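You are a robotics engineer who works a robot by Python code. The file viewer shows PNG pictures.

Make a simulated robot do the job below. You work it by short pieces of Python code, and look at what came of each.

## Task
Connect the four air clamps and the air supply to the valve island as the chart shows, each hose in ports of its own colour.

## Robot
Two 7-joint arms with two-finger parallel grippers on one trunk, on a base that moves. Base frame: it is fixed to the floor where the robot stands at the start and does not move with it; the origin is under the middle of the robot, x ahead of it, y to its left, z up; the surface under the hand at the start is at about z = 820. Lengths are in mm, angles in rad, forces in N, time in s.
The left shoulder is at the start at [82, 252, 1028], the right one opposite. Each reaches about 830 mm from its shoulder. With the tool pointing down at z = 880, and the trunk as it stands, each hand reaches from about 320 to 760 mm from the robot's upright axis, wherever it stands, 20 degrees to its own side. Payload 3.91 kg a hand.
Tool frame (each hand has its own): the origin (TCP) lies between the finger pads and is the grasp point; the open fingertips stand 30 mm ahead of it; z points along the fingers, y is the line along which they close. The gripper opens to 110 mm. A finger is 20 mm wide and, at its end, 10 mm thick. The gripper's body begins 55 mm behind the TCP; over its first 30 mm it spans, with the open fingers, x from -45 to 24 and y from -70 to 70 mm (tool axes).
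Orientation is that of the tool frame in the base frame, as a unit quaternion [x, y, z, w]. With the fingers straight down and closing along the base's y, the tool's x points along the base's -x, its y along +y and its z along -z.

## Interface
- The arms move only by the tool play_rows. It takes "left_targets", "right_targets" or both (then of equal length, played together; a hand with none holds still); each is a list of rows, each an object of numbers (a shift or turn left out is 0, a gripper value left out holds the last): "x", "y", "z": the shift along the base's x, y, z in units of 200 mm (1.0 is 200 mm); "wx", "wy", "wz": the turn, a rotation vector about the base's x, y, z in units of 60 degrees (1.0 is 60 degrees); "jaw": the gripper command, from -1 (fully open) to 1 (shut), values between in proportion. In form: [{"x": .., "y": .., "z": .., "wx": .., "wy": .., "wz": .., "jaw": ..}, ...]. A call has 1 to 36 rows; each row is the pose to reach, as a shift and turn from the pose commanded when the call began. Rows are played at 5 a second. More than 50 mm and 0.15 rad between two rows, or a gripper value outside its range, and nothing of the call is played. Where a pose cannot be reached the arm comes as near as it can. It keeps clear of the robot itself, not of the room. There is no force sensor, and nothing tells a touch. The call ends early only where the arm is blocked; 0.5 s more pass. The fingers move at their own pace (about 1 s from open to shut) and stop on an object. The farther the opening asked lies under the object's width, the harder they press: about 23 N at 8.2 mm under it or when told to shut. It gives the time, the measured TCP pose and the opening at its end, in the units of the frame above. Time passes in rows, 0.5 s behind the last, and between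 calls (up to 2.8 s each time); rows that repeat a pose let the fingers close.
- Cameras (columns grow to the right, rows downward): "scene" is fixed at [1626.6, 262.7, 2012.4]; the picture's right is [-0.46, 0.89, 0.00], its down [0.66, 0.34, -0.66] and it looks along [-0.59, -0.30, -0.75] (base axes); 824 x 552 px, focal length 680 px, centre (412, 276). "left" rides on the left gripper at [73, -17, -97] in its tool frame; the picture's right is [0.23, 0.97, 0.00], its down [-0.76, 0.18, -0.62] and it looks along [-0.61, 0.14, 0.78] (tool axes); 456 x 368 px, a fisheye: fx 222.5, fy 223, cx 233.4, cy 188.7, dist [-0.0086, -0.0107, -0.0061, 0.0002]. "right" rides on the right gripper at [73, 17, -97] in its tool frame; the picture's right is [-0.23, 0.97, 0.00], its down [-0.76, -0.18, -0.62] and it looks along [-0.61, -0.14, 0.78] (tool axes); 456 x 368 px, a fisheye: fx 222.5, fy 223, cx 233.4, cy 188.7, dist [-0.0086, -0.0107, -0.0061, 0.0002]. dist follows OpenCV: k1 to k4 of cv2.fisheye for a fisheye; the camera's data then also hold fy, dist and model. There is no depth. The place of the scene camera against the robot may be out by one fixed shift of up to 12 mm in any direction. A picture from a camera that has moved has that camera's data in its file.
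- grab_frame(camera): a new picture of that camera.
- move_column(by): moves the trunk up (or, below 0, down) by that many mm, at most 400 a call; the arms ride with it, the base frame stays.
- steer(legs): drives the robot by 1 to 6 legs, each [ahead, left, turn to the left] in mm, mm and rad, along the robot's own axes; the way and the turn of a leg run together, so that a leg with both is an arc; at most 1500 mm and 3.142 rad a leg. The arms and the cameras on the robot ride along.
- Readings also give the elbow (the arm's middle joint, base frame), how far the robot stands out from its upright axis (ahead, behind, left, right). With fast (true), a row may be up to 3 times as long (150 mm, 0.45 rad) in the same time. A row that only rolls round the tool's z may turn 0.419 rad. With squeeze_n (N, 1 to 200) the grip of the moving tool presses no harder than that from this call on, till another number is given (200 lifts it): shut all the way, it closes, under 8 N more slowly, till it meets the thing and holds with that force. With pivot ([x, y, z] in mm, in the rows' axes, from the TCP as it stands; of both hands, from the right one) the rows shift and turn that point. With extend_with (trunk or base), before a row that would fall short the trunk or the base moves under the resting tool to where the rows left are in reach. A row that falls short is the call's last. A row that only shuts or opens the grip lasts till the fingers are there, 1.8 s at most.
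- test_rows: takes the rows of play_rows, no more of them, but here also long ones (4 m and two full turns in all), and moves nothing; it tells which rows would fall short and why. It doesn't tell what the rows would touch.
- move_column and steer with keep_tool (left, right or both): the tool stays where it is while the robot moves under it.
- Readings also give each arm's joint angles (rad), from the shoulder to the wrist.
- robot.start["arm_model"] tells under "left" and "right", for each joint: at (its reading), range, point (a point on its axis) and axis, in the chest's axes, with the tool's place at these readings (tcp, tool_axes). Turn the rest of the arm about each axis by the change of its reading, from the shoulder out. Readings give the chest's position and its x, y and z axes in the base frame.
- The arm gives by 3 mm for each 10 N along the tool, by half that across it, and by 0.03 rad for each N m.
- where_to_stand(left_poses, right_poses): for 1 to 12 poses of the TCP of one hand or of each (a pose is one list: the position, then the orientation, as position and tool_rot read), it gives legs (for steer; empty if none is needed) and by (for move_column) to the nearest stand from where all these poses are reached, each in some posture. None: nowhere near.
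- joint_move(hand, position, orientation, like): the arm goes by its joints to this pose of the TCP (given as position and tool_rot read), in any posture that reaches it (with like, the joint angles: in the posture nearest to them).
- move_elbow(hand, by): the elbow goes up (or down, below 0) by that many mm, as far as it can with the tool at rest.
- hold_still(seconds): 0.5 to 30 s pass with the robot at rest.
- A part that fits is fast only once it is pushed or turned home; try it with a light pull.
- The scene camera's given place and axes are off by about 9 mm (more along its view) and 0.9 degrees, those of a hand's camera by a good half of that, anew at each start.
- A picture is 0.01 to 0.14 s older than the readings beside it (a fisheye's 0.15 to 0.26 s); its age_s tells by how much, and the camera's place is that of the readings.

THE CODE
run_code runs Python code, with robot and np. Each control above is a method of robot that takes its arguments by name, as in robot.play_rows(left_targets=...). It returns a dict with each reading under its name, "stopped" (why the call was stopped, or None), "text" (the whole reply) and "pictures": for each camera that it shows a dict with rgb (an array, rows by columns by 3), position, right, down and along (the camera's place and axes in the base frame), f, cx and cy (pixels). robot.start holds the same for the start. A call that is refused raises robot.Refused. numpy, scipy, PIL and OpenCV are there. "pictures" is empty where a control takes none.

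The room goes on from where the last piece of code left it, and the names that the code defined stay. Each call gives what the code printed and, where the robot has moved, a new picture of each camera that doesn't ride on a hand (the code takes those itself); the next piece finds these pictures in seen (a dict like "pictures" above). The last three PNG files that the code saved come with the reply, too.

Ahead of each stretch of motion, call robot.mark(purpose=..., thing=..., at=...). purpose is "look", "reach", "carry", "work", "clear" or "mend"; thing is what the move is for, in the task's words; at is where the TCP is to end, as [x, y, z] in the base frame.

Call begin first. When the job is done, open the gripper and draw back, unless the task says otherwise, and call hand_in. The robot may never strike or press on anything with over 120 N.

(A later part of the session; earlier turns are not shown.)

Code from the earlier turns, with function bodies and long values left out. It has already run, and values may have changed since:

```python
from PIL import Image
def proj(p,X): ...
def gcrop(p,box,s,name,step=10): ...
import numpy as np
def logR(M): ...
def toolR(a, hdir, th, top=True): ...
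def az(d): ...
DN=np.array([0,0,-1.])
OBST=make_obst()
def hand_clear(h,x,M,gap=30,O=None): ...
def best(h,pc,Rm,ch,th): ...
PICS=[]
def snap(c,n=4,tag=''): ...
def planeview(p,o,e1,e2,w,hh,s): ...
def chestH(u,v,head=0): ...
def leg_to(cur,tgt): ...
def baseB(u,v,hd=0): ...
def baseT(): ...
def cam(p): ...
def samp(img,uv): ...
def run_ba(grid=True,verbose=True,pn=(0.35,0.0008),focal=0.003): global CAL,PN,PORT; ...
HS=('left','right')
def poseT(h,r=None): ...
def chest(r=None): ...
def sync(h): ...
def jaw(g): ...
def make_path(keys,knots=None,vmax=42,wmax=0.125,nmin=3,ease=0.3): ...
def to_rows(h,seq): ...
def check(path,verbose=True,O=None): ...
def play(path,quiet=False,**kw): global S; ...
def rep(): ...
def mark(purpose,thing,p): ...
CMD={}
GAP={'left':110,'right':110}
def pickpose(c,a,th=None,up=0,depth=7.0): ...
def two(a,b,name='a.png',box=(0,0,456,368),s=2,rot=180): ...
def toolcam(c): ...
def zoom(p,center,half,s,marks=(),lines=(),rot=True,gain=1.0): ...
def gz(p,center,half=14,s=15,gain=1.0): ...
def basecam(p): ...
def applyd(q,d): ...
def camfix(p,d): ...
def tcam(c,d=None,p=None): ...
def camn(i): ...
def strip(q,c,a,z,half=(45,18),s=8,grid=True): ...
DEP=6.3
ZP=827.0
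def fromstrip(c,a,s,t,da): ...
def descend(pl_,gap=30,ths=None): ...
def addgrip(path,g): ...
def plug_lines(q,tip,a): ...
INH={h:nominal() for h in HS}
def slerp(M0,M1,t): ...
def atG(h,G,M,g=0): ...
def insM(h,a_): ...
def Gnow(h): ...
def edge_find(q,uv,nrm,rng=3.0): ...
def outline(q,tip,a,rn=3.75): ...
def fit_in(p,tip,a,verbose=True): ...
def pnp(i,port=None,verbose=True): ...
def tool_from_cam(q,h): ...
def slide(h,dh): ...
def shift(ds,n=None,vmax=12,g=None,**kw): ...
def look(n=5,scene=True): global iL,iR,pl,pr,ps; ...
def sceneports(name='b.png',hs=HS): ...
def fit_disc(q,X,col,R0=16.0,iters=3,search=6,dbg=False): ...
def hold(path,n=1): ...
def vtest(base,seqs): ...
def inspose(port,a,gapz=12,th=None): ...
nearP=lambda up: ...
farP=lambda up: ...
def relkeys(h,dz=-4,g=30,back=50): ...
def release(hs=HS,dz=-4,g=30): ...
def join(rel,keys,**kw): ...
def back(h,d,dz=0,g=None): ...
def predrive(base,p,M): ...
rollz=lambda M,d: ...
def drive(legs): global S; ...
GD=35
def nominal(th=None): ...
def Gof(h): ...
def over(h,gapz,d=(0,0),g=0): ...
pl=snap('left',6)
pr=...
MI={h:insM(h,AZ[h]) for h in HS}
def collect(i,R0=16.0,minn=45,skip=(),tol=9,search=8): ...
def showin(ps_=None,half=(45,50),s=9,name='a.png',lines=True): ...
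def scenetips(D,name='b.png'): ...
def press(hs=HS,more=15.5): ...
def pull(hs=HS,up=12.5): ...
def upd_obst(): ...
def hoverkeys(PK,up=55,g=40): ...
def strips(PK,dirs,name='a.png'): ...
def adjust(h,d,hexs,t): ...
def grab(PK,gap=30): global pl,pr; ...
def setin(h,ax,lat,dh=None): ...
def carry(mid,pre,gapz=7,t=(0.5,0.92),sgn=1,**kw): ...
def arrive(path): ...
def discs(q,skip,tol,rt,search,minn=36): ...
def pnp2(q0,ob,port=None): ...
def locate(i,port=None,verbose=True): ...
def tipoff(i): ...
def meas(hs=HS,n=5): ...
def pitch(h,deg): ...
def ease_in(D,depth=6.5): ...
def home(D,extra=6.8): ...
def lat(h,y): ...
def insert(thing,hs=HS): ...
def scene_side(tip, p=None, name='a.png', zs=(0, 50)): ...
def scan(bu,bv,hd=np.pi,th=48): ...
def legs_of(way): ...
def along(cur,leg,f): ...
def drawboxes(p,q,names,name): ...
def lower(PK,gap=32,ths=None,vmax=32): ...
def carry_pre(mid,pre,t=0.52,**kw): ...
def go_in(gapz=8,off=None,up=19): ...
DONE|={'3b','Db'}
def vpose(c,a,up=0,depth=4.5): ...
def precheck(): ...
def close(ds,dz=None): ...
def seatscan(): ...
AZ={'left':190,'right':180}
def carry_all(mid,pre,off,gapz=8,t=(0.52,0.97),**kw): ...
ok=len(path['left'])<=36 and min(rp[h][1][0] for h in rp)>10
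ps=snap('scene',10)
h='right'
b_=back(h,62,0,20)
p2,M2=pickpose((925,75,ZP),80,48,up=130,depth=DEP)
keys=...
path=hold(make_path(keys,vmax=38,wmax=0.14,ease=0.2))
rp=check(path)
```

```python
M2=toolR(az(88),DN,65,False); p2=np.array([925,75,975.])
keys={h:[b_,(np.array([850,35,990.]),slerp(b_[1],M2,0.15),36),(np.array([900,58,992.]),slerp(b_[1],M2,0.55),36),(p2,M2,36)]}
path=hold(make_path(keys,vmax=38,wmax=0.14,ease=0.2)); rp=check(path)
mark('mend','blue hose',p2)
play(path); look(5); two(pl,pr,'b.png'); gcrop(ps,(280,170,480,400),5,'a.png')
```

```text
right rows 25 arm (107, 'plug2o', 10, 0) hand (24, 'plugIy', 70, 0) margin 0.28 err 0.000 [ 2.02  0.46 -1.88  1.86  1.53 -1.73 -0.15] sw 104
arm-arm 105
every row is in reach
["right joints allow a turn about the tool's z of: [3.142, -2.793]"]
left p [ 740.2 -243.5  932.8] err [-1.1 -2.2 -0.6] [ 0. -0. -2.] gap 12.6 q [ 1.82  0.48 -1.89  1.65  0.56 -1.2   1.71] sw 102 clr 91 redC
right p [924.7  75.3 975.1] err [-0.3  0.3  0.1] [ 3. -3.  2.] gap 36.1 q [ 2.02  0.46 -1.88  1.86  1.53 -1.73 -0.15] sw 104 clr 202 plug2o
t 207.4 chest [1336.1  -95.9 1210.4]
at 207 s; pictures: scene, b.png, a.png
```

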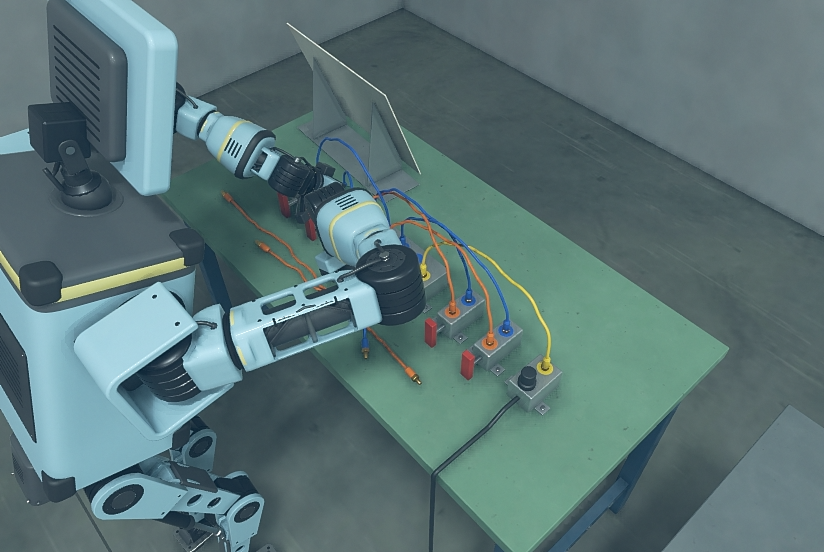

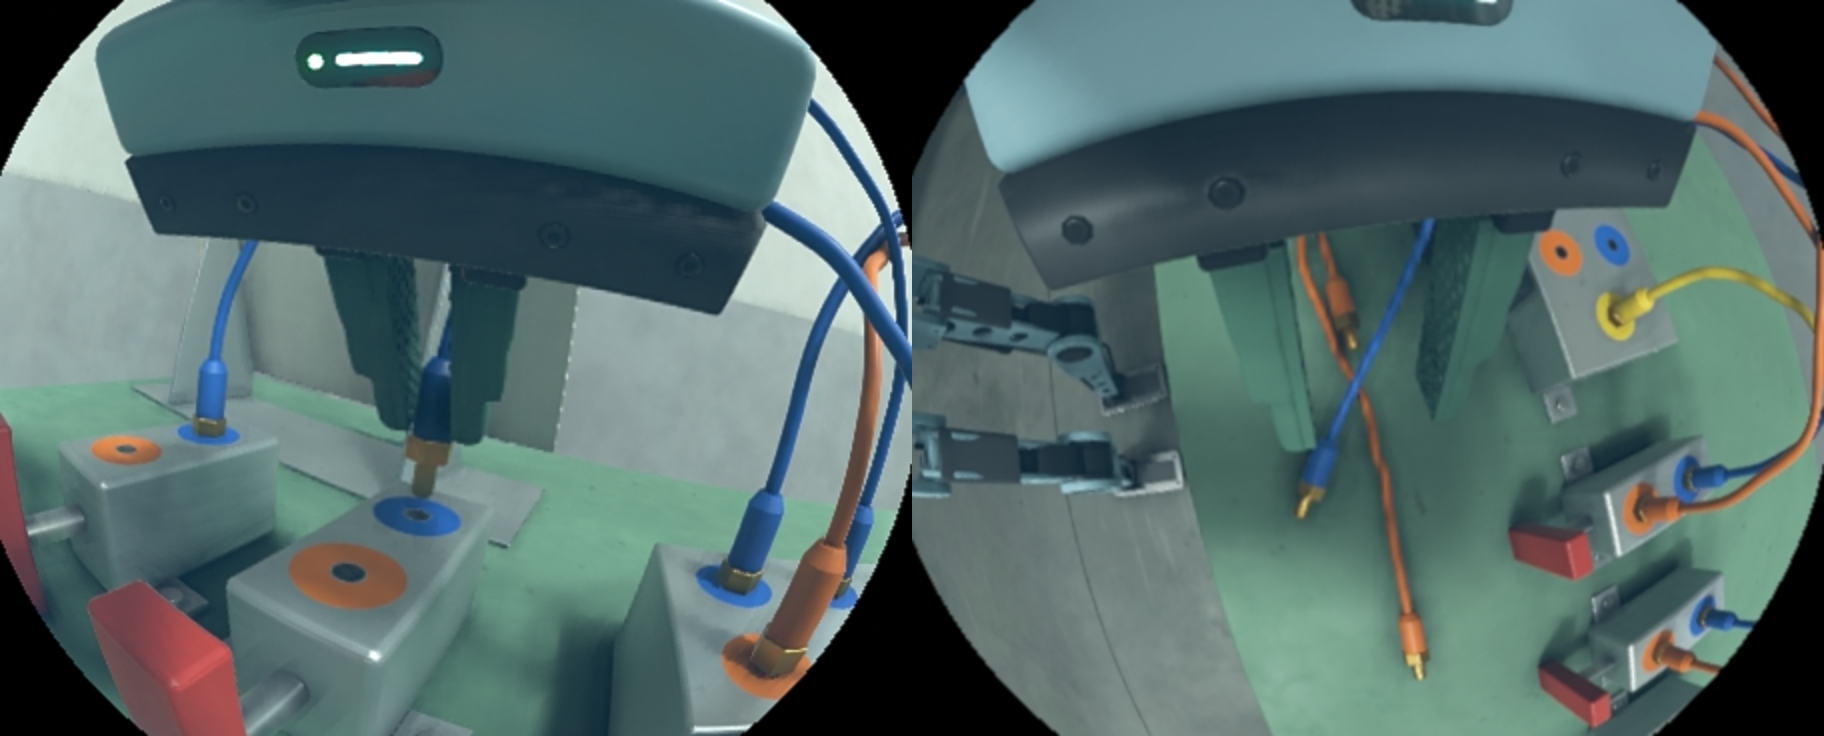

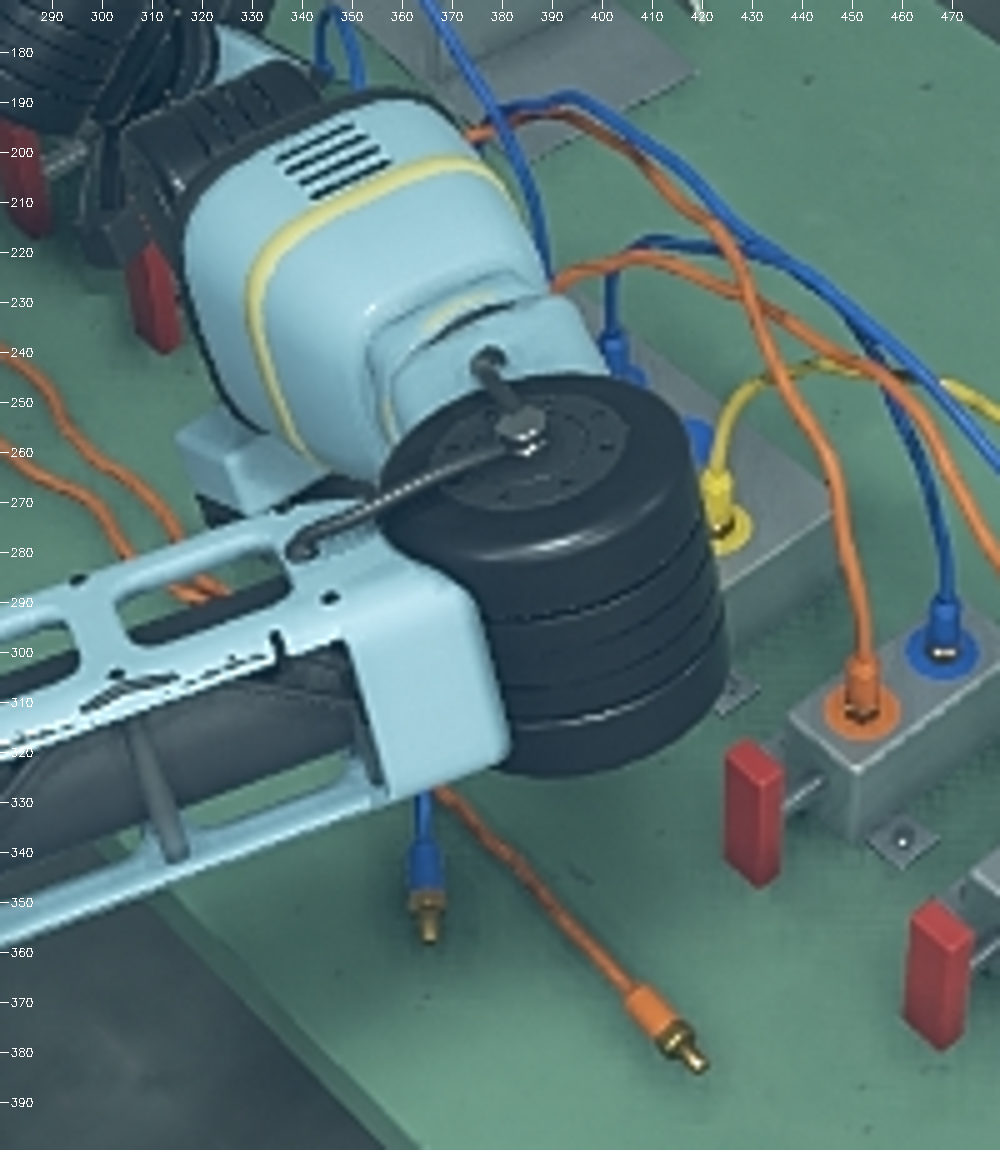

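```python
ps=snap('scene',10); pr=snap('right',8); iR=len(PICS)-1
a=gcrop(ps,(350,322,380,366),20,'a.png',step=5); b=gcrop(pr,(225,100,275,170),13,'b.png',step=5)
qr=locate(iR)
```

```text
pnp ['1b', '1o'] [-0.02  0.13 -1.46] [-1.  -4.5  4.5] res 0.18
at 207 s; pictures: a.png, b.png
```

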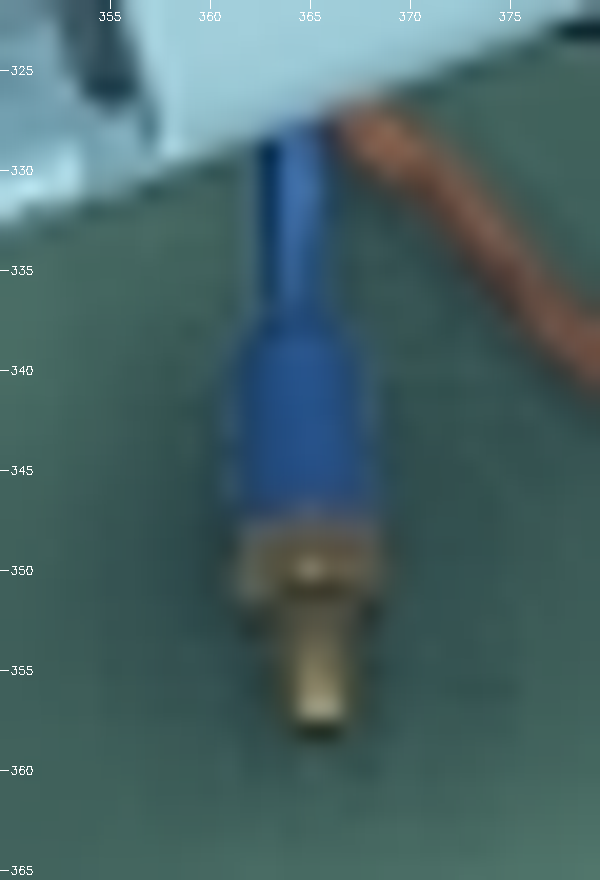

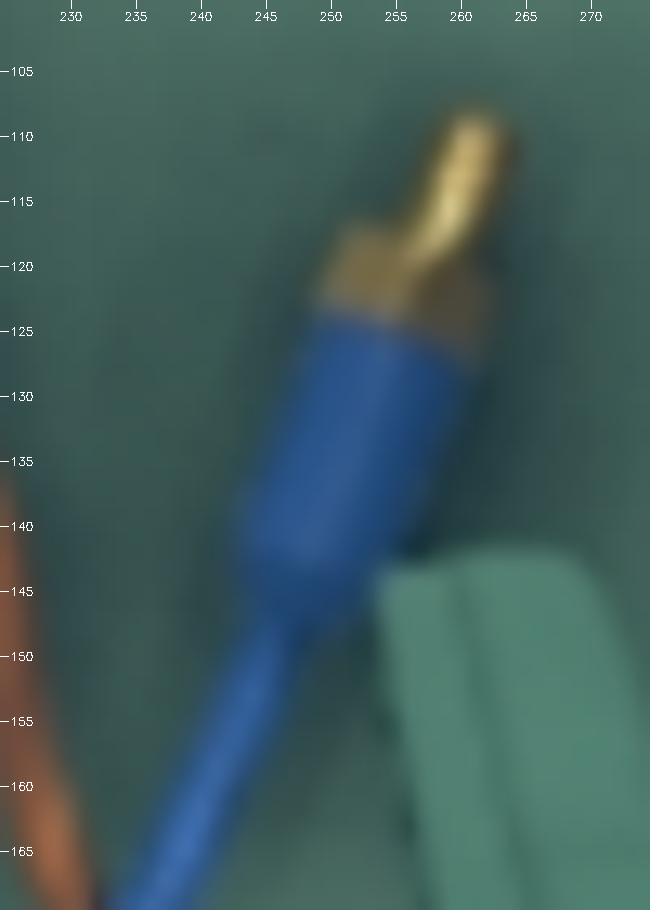

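```python
from scipy.optimize import least_squares
qR=cam(pr); qS=cam(ps)
oR=np.array([[261.6,108.0],[255.0,125.8],[246.8,148.3]]); oS=np.array([[365.4,357.7],[364.8,348.2],[364.2,336.8]]); ds=np.array([0,22,50.])
def pts(x):
    a=np.array([np.cos(x[3])*np.cos(x[4]),np.sin(x[3])*np.cos(x[4]),-np.sin(x[4])]); return x[:3]-ds[:,None]*a,a
def res(x,w):
    P,a=pts(x); low=min(P[0][2]+2*np.sin(x[4])-3.75*np.cos(x[4]),P[0][2]+14*np.sin(x[4])-7.7*np.cos(x[4]))
    return np.r_[((proj(qR,P)-oR)/0.4).ravel(),((proj(qS,P+np.r_[x[5:7],0])-oS)/0.3).ravel(),(x[5:7]-[2,-3])/2.5,w*(low-820.8)/0.7]
for w in (1,0):
    r=least_squares(res,[970,125,826,0.95,0.2,0,0],args=(w,)); print(r.x[:3].round(1),np.degrees(r.x[3:5]).round(1),r.x[5:].round(1),r.cost.round(2), np.degrees(np.sqrt(np.diag(np.linalg.inv(r.jac.T@r.jac)))[3:5]).round(1))
    if w: X=r.x
P,aP=pts(X); Gp=P[0]-GD*aP; print('G',Gp.round(1))
# hose further up, by ray intersection with the vertical plane through the plug axis
def ray(q,uv):
    f=lambda d:(proj(q,q['position']+100*(q['along']+d[0]*q['right']+d[1]*q['down']))-uv); d=least_squares(f,[0,0]).x; v=q['along']+d[0]*q['right']+d[1]*q['down']; return v/np.linalg.norm(v)
for uv in ((236,168),(220,207),(197,257)):
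    v=ray(qR,np.array(uv,float)); n=np.cross(ray(qS,np.array([364.3,329.])),ray(qS,np.array([363.5,303.]))); t=((qS['position']-[X[5],X[6],0]-qR['position'])@n)/(v@n); print((qR['position']+t*v).round())
```

```text
[961.8 128.  826.9] [55.3  7. ] [ 1.  -3.1] 3.98 [0.6 2. ]
[961.8 128.  828.5] [55.3  7. ] [ 1.6 -2.1] 3.74 [0.6 2. ]
G [942.   99.4 831.1]
[916.  67. 829.]
[876.  13. 793.]
[828. -47. 817.]
at 207 s; pictures: none, as the robot has not moved
```

```python
look(5); t=fit_in(pl,*INH['left']); INH['left']=(t,INH['left'][1]); lat('left',0.35)
D=insert('blue hose, clamp C',hs=('left',)); two(pl,pr,'c.png')
```

```text
left tip [22.86  0.31 50.28] dia 7.58 hex [-0.59  0.25] sd 0.07 0.09 0.04
 pnp ['Cb', 'Do', 'Co'] [ 0.23 -2.74 -0.49] [-1.3  0.1 -0.9] res 0.04
Traceback (most recent call last):
  File "code76", line 5, in insert
    D={h:tipoff(i) for h,i in (('left',iL),('right',iR)) if h in hs}
         ~~~~~~^^^
  File "code65", line 23, in tipoff
    h=PICS[i]['cam']; q=locate(i,TARG[h]); x,M=tool_from_cam(q,h); tip=x+M@INH[h][0]; d=tip-PORT[TARG[h]]
                                               ~~~~~~~~~~~~~^^^^^
  File "code35", line 11, in tool_from_cam
    t=tcam(h); At=np.stack([t['right'],t['down'],t['along']],1); Aw=np.stack([q['right'],q['down'],q['along']],1); M=Aw@At.T
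  File "code28", line 24, in tcam
    q=dict(p or P[c]); q['position']=MOUNT[c][0]; q['right'],q['down'],q['along']=MOUNT[c][1].T
                ~^^^
IndexError: only integers, slices (`:`), ellipsis (`...`), numpy.newaxis (`None`) and integer or boolean arrays are valid indices
at 207 s; pictures: none, as the robot has not moved
```

```python
P={'left':pl,'right':pr,'scene':ps}
import types,dis
def gl(code):
    s={i.argval for i in dis.get_instructions(code) if i.opname in('LOAD_GLOBAL','LOAD_NAME')}
    for c in code.co_consts:
        if isinstance(c,types.CodeType): s|=gl(c)
    return s
sus={'P','ray','res','pts','X','ds','oR','oS','qR','qS','r','n','t','v','w','a','b','L','way','along','lower','close','scan','END','k','q','cur','out','row','On','Och','Oc','hv','pre','rel','qs_','b0','ks','rows','im','ims','FAR','BF','ok'}
for n_,f_ in list(globals().items()):
    if isinstance(f_,types.FunctionType) and f_.__code__.co_filename.startswith('code'):
        x_=gl(f_.__code__)&sus
        if x_: print(n_,f_.__code__.co_filename,x_)
```

```text
onz code2 {'ray'}
tri code2 {'ray'}
unpack code6 {'P'}
res code118 {'pts', 'oR', 'oS', 'qS', 'qR'}
pts code118 {'ds'}
scan code92 {'FAR'}
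tcam code28 {'P'}
at 207 s; pictures: none, as the robot has not moved
```

```python
D=insert('blue hose, clamp C',hs=('left',)); two(pl,pr,'c.png')
```

```text
pnp ['Cb', 'Do', 'Co'] [ 0.23 -2.74 -0.49] [-1.3  0.1 -0.9] res 0.04
left Cb tip-port [-1.56 -0.37  7.11] axis [-0.001  0.    -1.   ] tcp-cmd [ 0.   -1.36 -2.  ]
["left joints allow a turn about the tool's z of: [5.236, -2.618]"]
 pnp ['Cb', 'Do', 'Co'] [ 1.36 -0.89 -1.01] [-2.  -0.2 -2. ] res 0.05
left Cb tip-port [-0.97 -0.32 -2.89] axis [-0.009 -0.001 -1.   ] tcp-cmd [-0.57 -1.57  1.42]
["left joints allow a turn about the tool's z of: [5.236, -2.618]"]
 pnp ['Cb', 'Do', 'Co'] [ 0.18 -2.08  0.08] [-1.2 -0.2 -0.5] res 0.09
left Cb tip-port [ -1.03  -0.25 -14.77] axis [-0.026 -0.003 -1.   ] tcp-cmd [ 0.2  -1.4   7.07]
left p [ 743.1 -242.4  909.7] err [ 0.3 -1.5  7.9] [-3. 24.  1.] gap 12.6 q [ 1.78  0.46 -1.92  1.63  0.49 -1.18  1.76] sw 102 clr 66 redC
right p [926.4  74.6 974.6] err [ 1.4 -0.4 -0.4] [ 1. -1. -0.] gap 36.1 q [ 2.02  0.46 -1.88  1.87  1.53 -1.73 -0.15] sw 104 clr 203 plug2o
t 210.2 chest [1336.8  -94.  1209. ]
["left joints allow a turn about the tool's z of: [5.236, -2.618]"]
 pnp ['Cb', 'Do', 'Co'] [ 0.35 -1.86  0.07] [-1.8 -2.1 -2.3] res 0.12
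left Cb tip-port [ -0.07  -0.05 -14.88] axis [-0.002  0.001 -1.   ] tcp-cmd [-0.02 -1.48 -4.85]
left p [ 742.9 -242.5  910.2] err [ 0.1 -1.6 -4. ] [-1. -0.  0.] gap 12.6 q [ 1.79  0.47 -1.91  1.63  0.52 -1.18  1.74] sw 102 clr 69 redC
right p [925.1  75.6 975.9] err [0.1 0.6 0.9] [ 1. -1. -0.] gap 36.1 q [ 2.02  0.46 -1.87  1.87  1.54 -1.73 -0.15] sw 104 clr 203 plug2o
t 211.2 chest [1334.4  -95.3 1209. ]
at 211 s; pictures: scene, b.png, a.png, c.png
```

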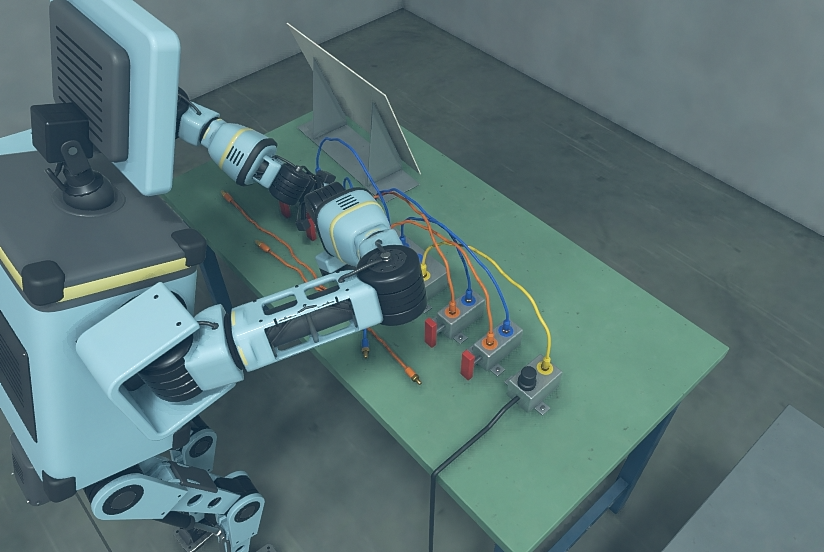

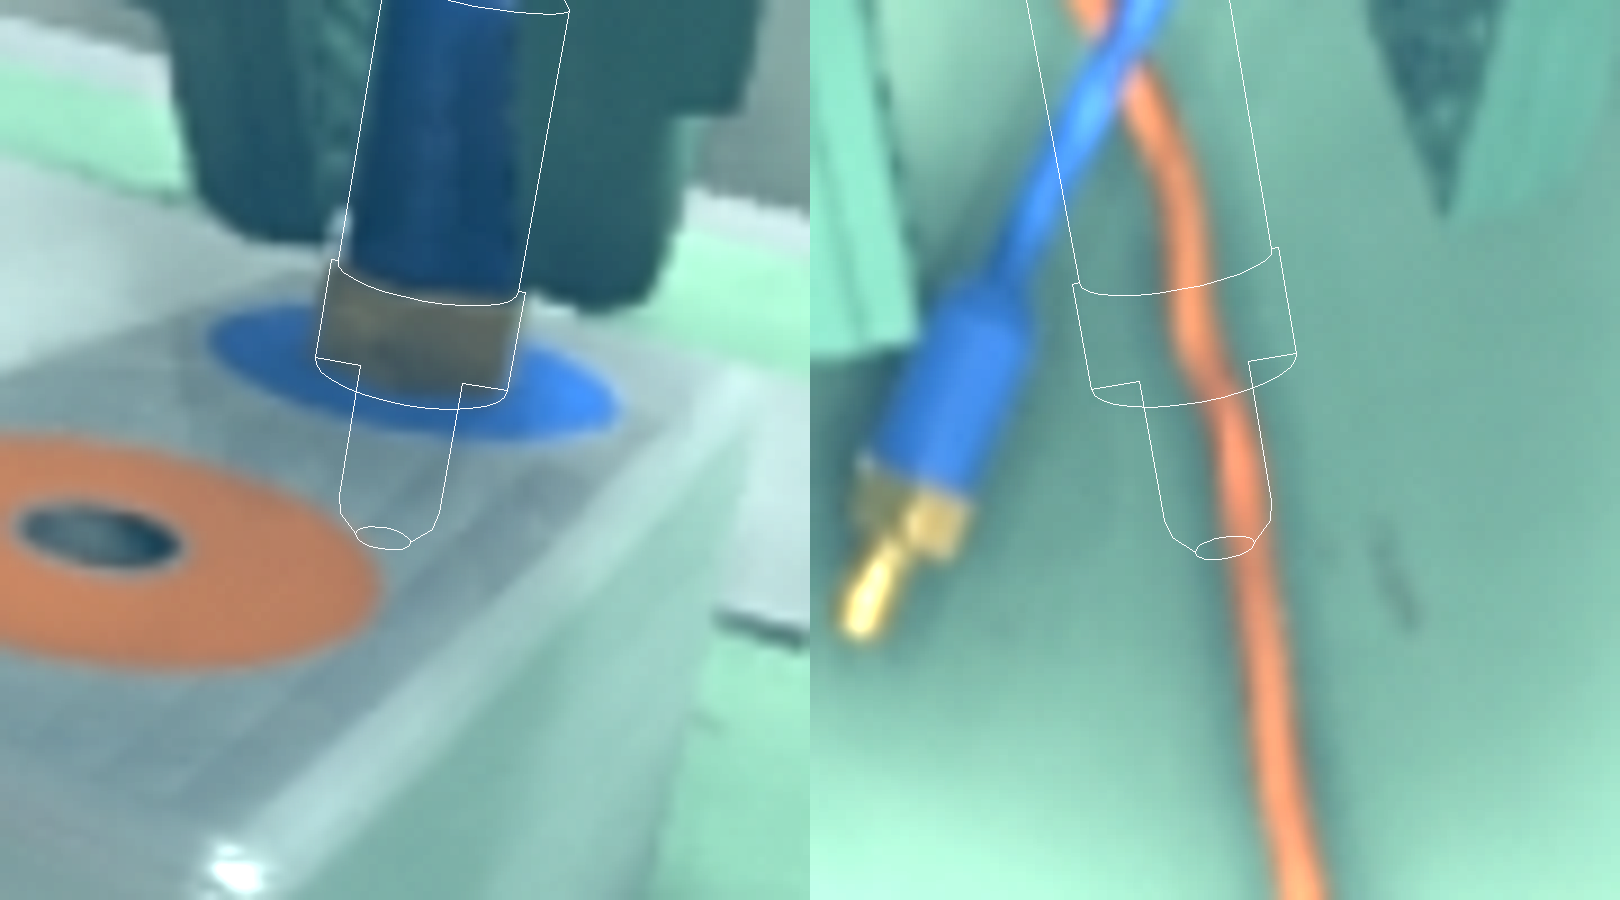

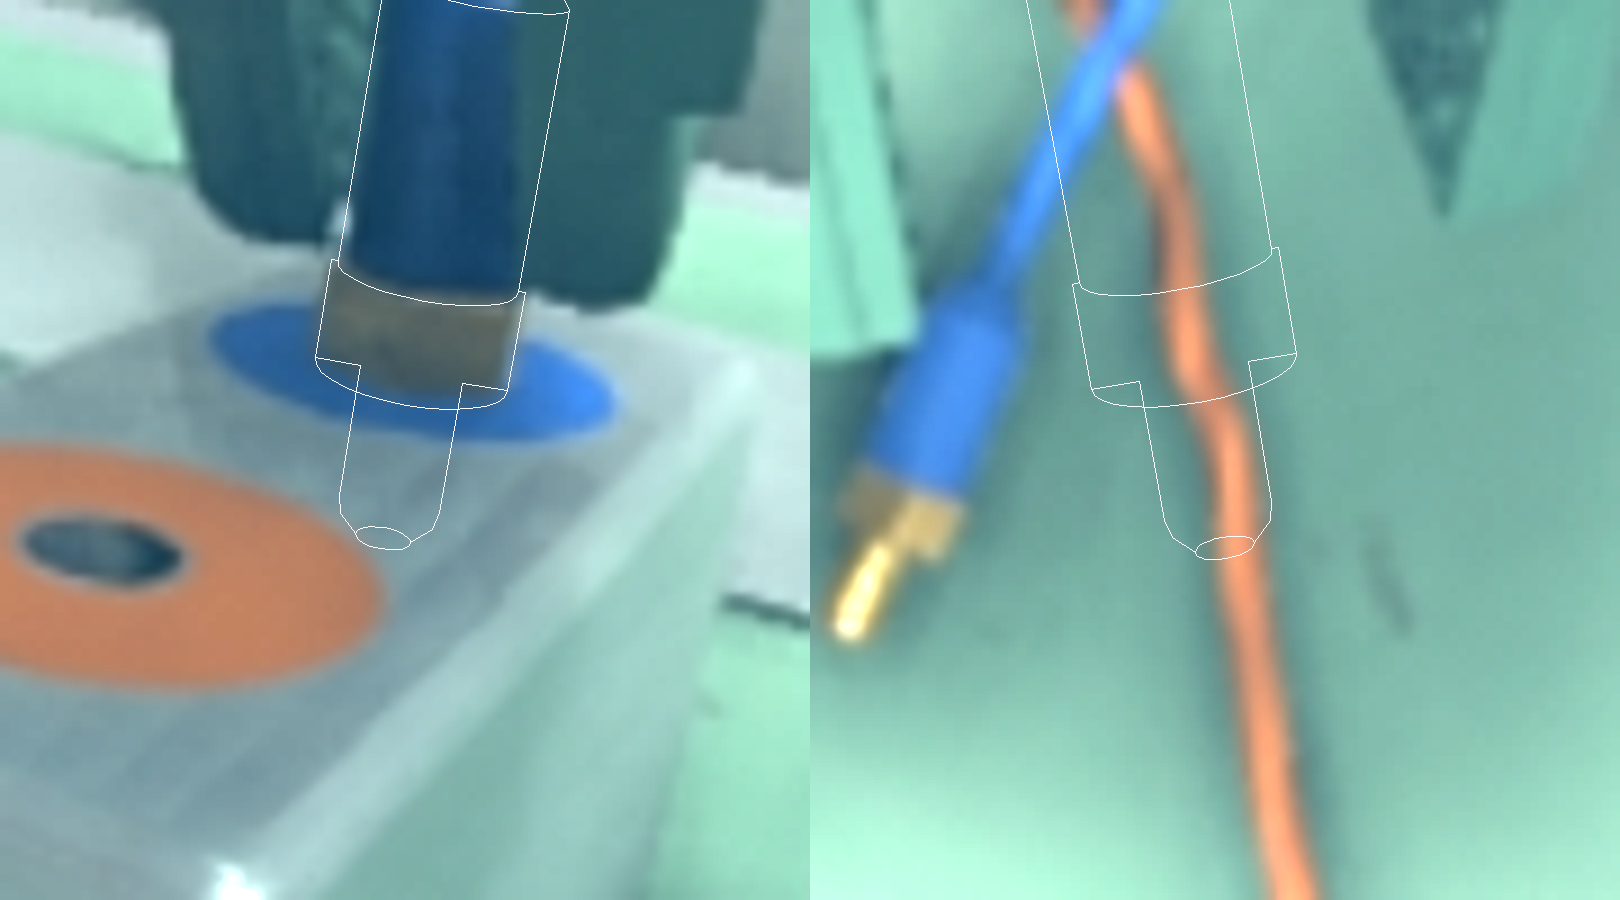

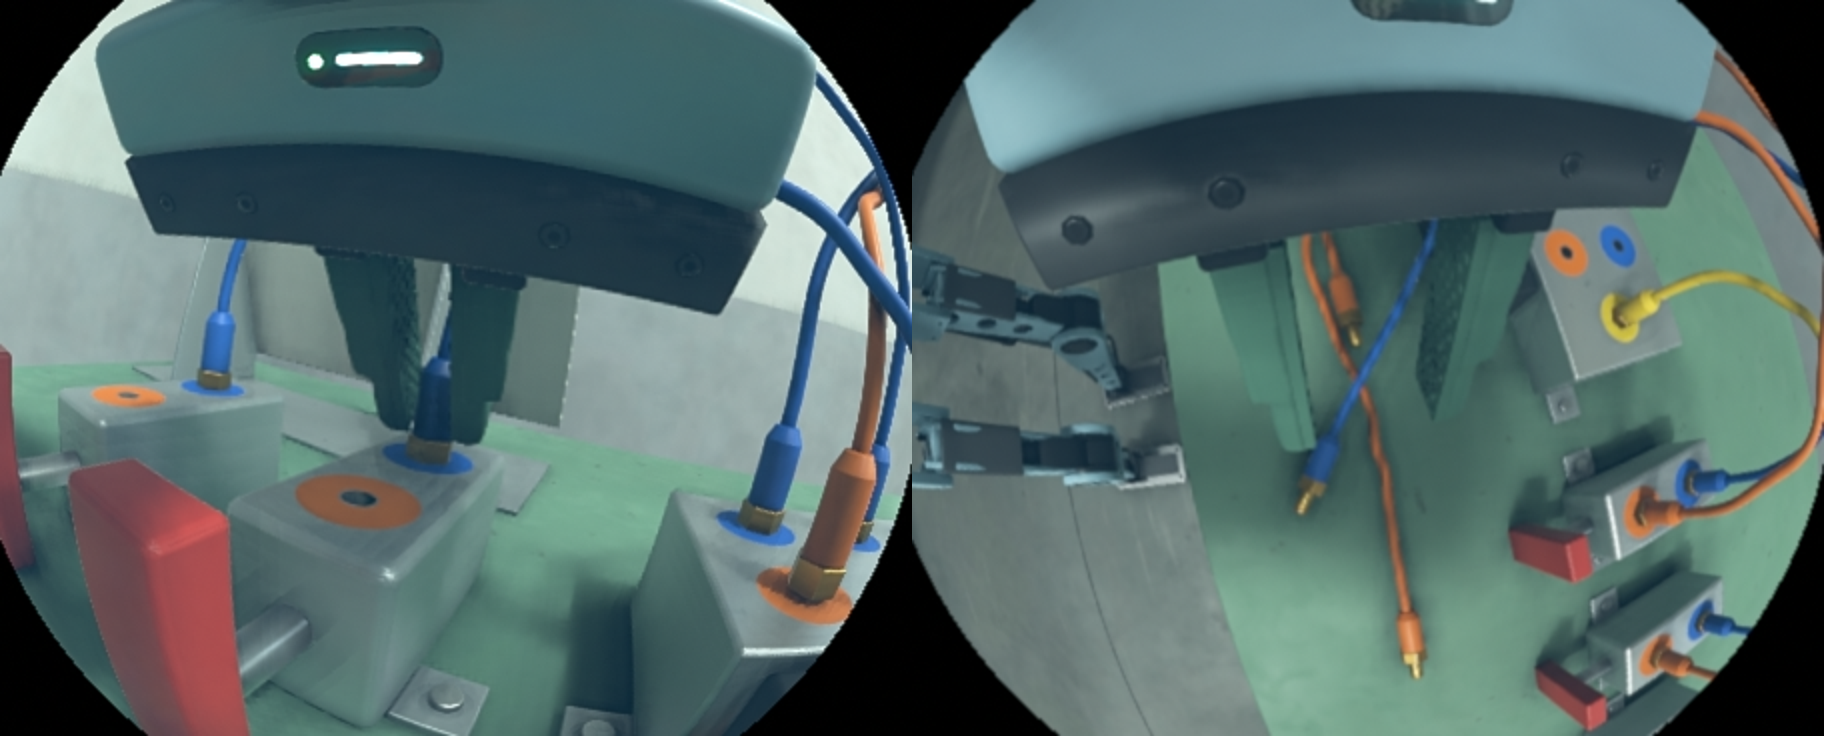

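```python
DONE|={'Cb'}; upd_obst()
qR=cam(pr)
Image.fromarray(strip(qR,(942,99),55.3,828,half=(90,50),s=7)).save('a.png')
gcrop(ps,(350,322,380,366),20,'b.png',step=5); _=gcrop(pr,(225,100,275,170),13,'c.png',step=5)
```

```text
at 211 s; pictures: a.png, b.png, c.png
```

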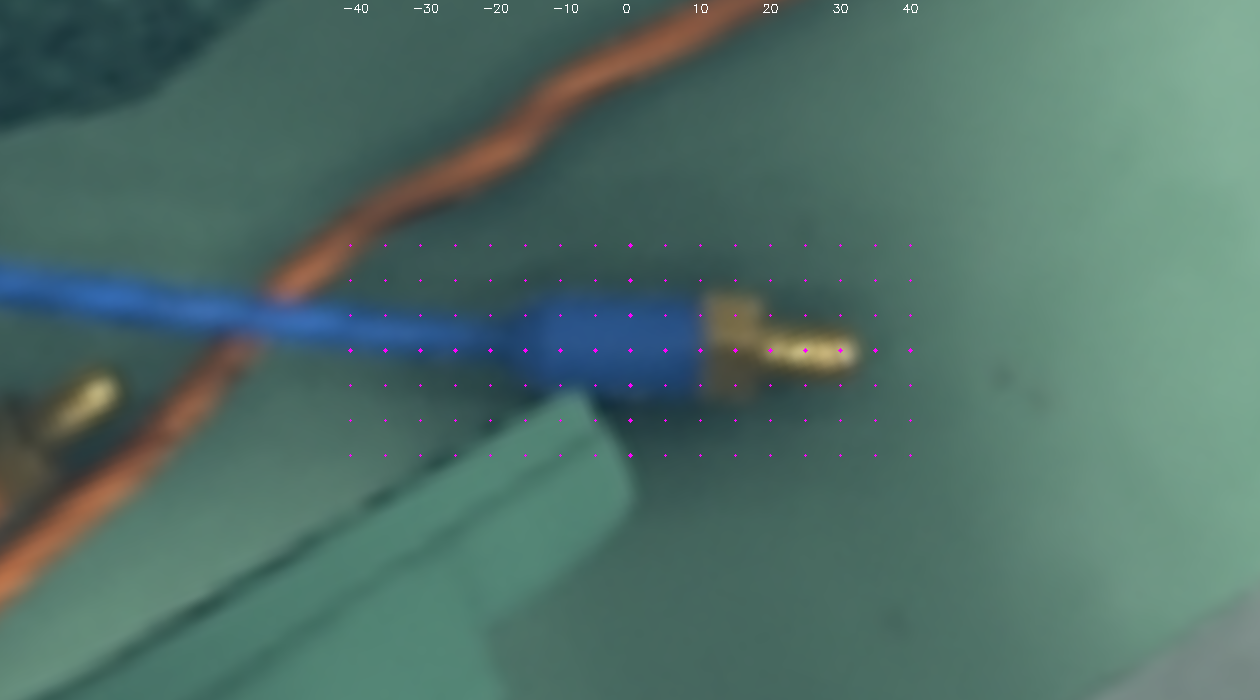

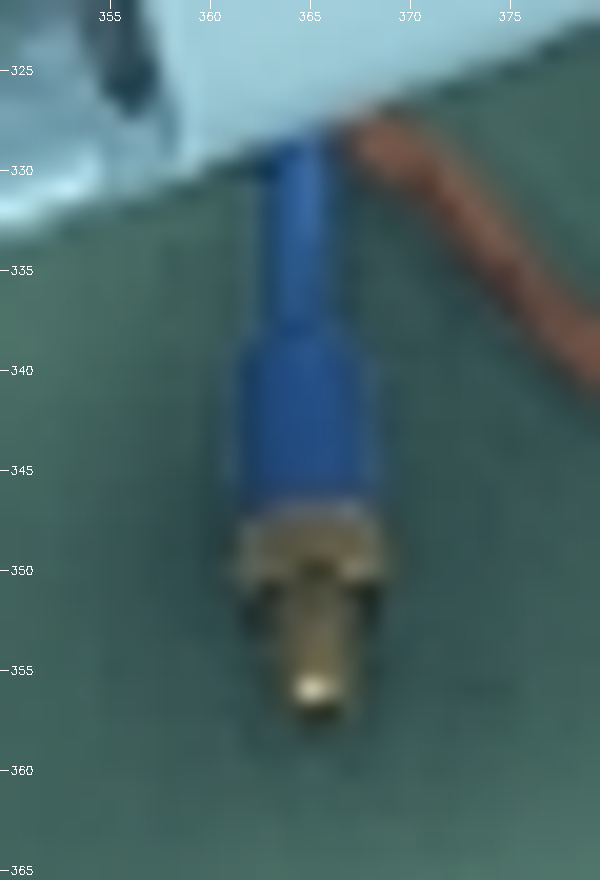

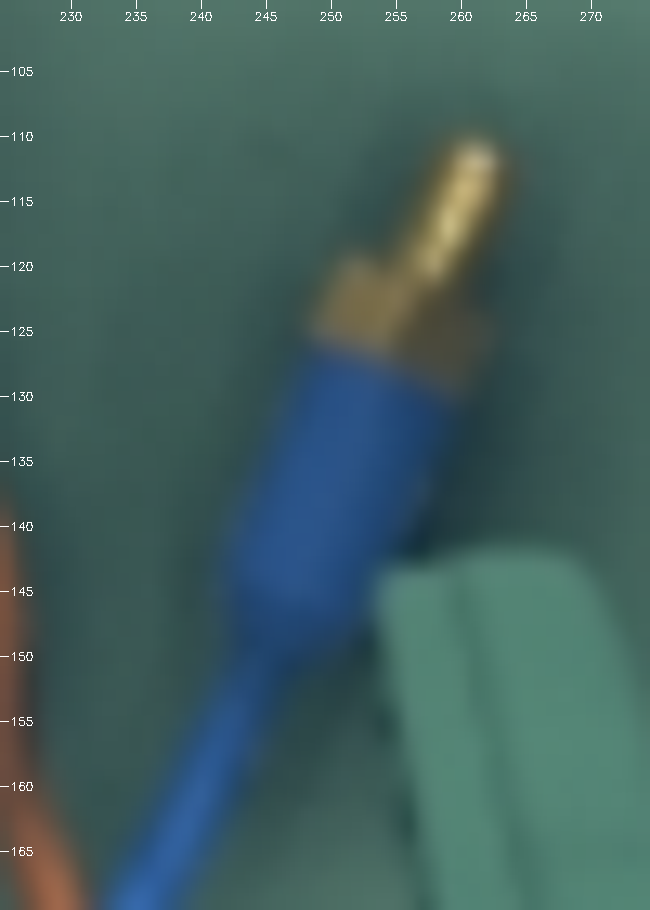

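```python
qS=cam(ps); oR=np.array([[261.3,110.0],[254.2,128.3],[245.5,150.5]]); oS=np.array([[365.2,356.7],[364.9,347.5],[364.4,337.3]])
for w in (1,0):
    r_=least_squares(res,[970,125,826,0.95,0.2,0,0],args=(w,)); print(r_.x[:3].round(1),np.degrees(r_.x[3:5]).round(1),r_.x[5:].round(1),r_.cost.round(2))
    if w: X=r_.x
Pp,aP=pts(X); Gp=Pp[0]-GD*aP; print('G',Gp.round(1))
ch=chestH(*baseT())
for a_ in (55,62,68):
    M=toolR(az(a_),DN,50,False); x_=hand_clear('right',*pickpose(Gp,a_,50,depth=DEP),30,O={k:v for k,v in OBST.items() if k!='table'})
    print(a_,best('right',Gp,M,ch,50),x_)
```

```text
[960.3 125.3 828.5] [54.2  0.5] [ 1.8 -2. ] 4.72
[960.3 125.3 830.6] [54.2  0.2] [ 2.5 -0.8] 4.38
G [939.9  97.  828.8]
55 (100, 130, 4) (np.float64(27.548993589783713), 'sol', 7)
62 (100, 130, 4) (np.float64(21.699322919562093), 'sol', 0)
68 (100, 130, 4) (np.float64(16.098636765701873), 'sol', 0)
at 211 s; pictures: none, as the robot has not moved
```

```python
THH={'left':48,'right':49}
PK={'left':(np.array([907,-501,ZP]),-91),'right':(np.array([940,97,ZP]),57)}
hv=hoverkeys(PK,g=36); hv['right']=[(*pickpose(*PK['right'],49,up=45,depth=DEP),32)]
h='left'; b_=back(h,62,-4,30); p2,M2,g=hv[h][0]
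kl={h:[b_,(np.array([850,-250,968.]),slerp(b_[1],M2,0.12),36),(np.array([900,-380,962.]),slerp(b_[1],M2,0.58),36),hv[h][0]]}
pL=join(release(('left',)),kl,vmax=40,wmax=0.14,ease=0.2)['left']
pR=make_path({'right':hv['right']},vmax=9,wmax=0.06,ease=0.3)['right']
print(len(pL),len(pR))
pR=[(*CMD['right'],GAP['right'])]*(len(pL)-len(pR))+list(pR)
path=hold({'left':pL,'right':pR}); rp=check(path)
print([int(hand_clear('left',p,M,g,O={k:v for k,v in OBST.items() if k!='table'})[0]) for p,M,g in path['left']])
```

```text
29 13
left rows 30 arm (67, 'redC', 10, 0) hand (3, 'plugCb', 83, 0) margin 0.30 err 0.000 [ 2.05  0.78 -2.26  1.84  1.15 -1.63 -0.44] sw 117
right rows 30 arm (96, 'sol', 10, 28) hand (54, 'sol', 7, 28) margin 0.19 err 0.000 [ 1.86  0.3  -2.01  1.5   1.7  -1.82  0.2 ] sw 109
arm-arm 118
every row is in reach
[0, 8, 10, 21, 39, 52, 50, 53, 53, 56, 60, 63, 69, 73, 72, 72, 72, 73, 76, 78, 81, 86, 86, 78, 73, 68, 64, 61, 60, 60]
at 211 s; pictures: scene
```

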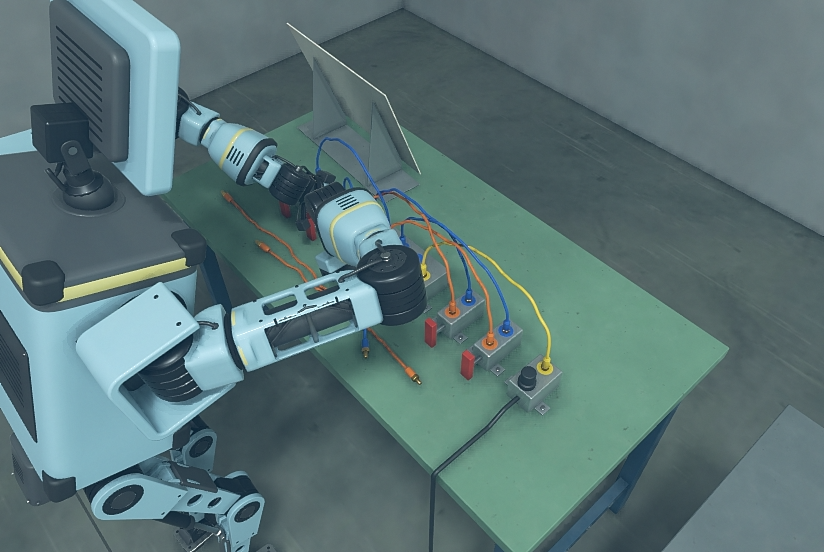

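```python
k=7
mark('clear','blue hose, clamp C',path['left'][k-1][0])
play({'left':path['left'][:k]},quiet=True)
mark('mend','blue hose',path['right'][-1][0])
play({h:path[h][k:] for h in HS})
look(5); strips(PK,{'left':-91,'right':54.2}); two(pl,pr,'b.png')
```

```text
["left joints allow a turn about the tool's z of: [5.236, -2.618]"]
["left joints allow a turn about the tool's z of: [2.618, -3.665]", "right joints allow a turn about the tool's z of: [2.967, -3.142]"]
left p [ 907.4 -488.5  904.7] err [ 0.1 -0.8  0. ] [-1. -2.  3.] gap 36.0 q [ 2.03  0.78 -2.24  1.83  1.15 -1.64 -0.45] sw 117 clr 92 redD
right p [932.7  84.5 895. ] err [-0.2 -1.6  0.1] [3. 3. 4.] gap 32.4 q [ 1.86  0.29 -2.01  1.49  1.7  -1.81  0.2 ] sw 109 clr 98 sol
t 218.3 chest [1335.4  -94.4 1209.6]
at 218 s; pictures: scene, a.png, b.png
```

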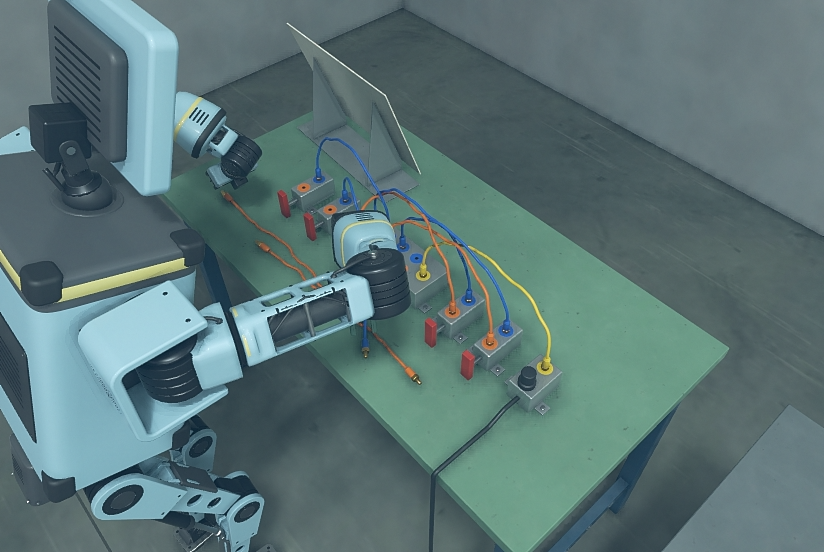

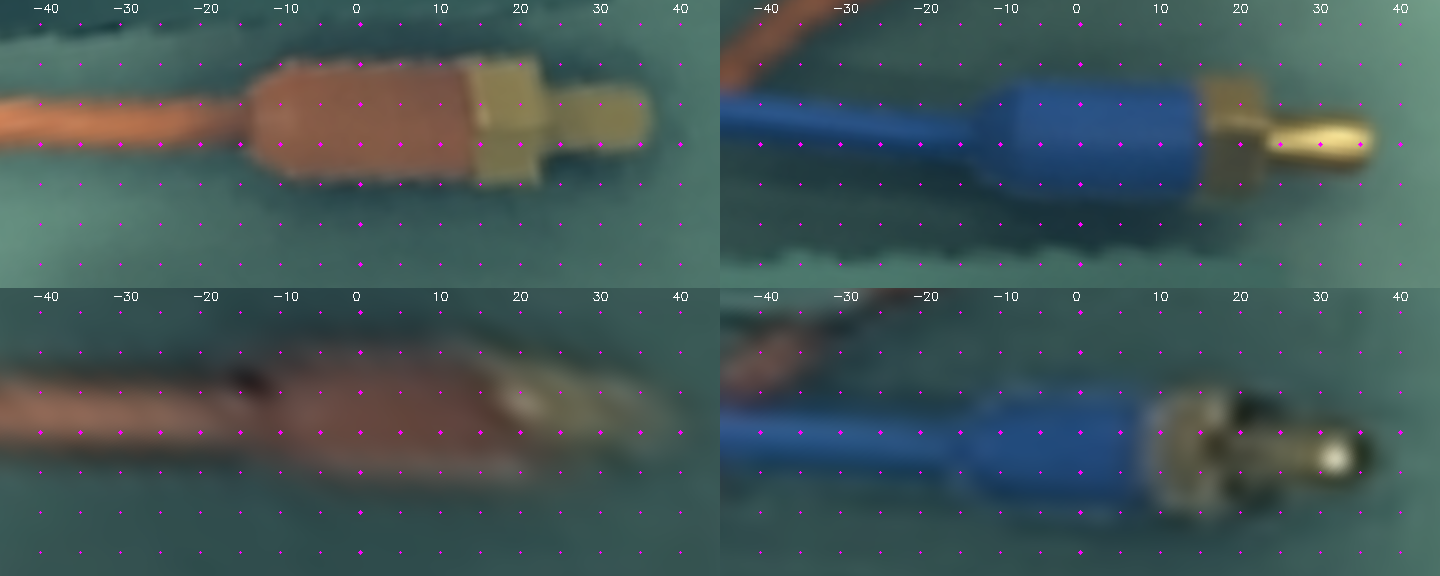

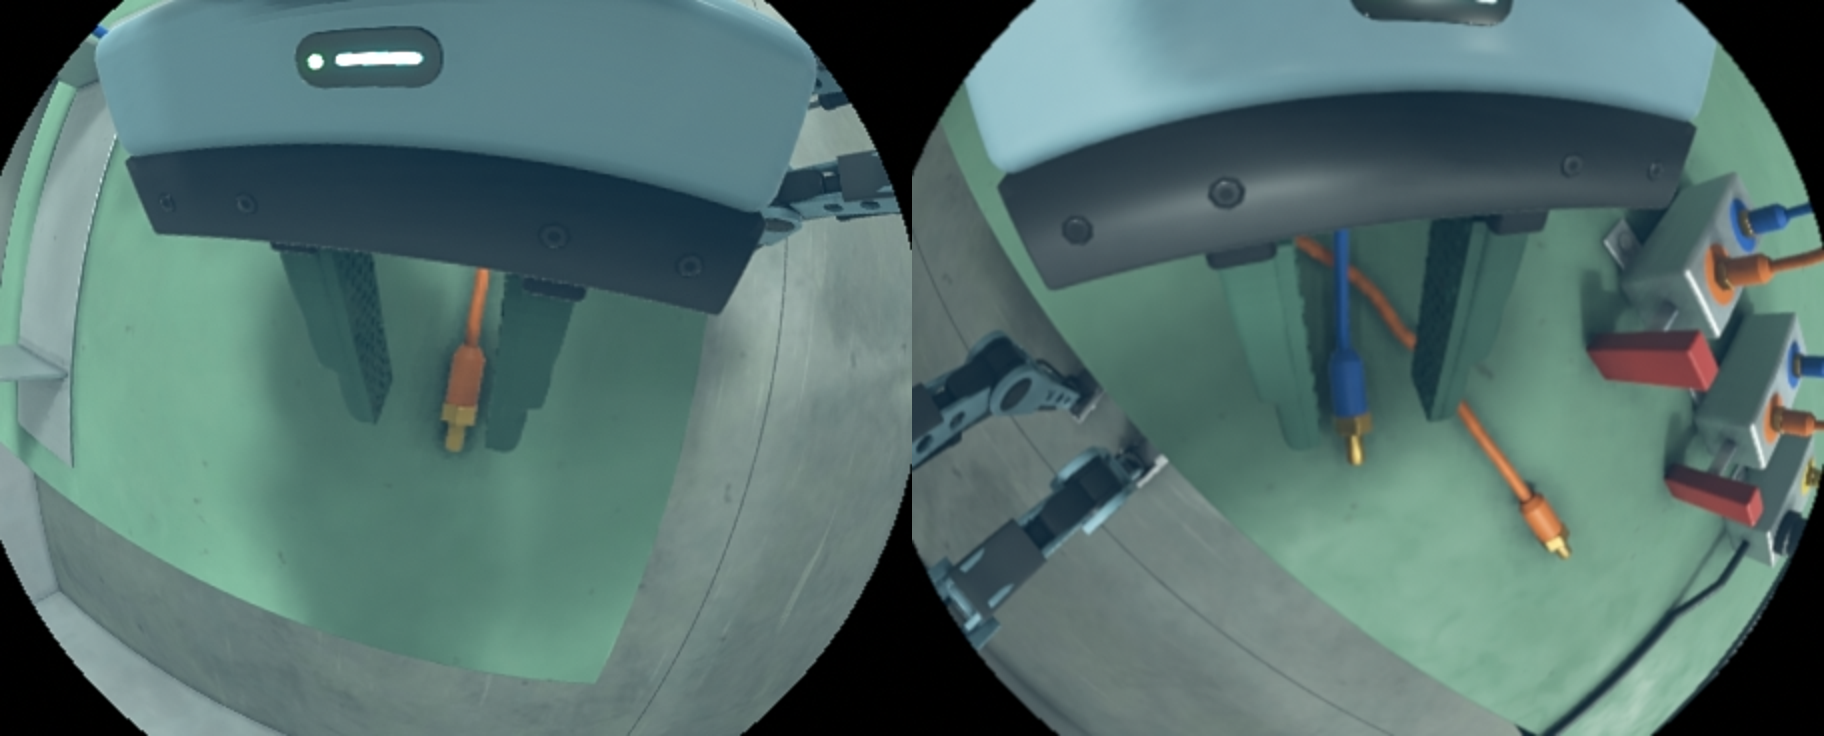

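```python
adjust('left',-91,14.2,3.0); PKL=PK['left']
adjust('right',54.2,14.3,0.4); PK={'right':(PK['right'][0]-[0,0,0.8],55)}
path=lower(PK,gap=30,vmax=22); rp=check(path)
mark('mend','blue hose',path['right'][-1][0])
play(path); look(5); h='right'; INH[h]=nominal(THH[h]); t=fit_in(pr,*INH[h]); print('axial %.2f'%((t-INH[h][0])@INH[h][1])); showin((pr,)); strips(PK,{'right':54.2},name='b.png')
```

```text
right rows 4 arm (52, 'sol', 10, 2) hand (14, 'table', 69, 3) margin 0.21 err 0.000 [ 1.77  0.26 -2.04  1.39  1.67 -1.75  0.19] sw 109
arm-arm 252
every row is in reach
["right joints allow a turn about the tool's z of: [2.793, -3.142]"]
left p [ 907.4 -488.4  905. ] err [ 0.2 -0.7  0.3] [ 3. -0.  2.] gap 36.0 q [ 2.03  0.78 -2.24  1.83  1.15 -1.64 -0.45] sw 117 clr 92 redD
right p [932.5  84.2 849.3] err [-0.5 -3.4  0.2] [ 0. -1. -3.] gap 31.0 q [ 1.77  0.26 -2.03  1.39  1.66 -1.76  0.18] sw 108 clr 53 sol
t 219.4 chest [1335.7  -94.4 1209.7]
right tip [21.97 -0.37 49.44] dia 6.36 hex [ 0.2  -0.45] sd 0.16 0.18 0.06
axial 1.00
at 219 s; pictures: scene, a.png, b.png
```

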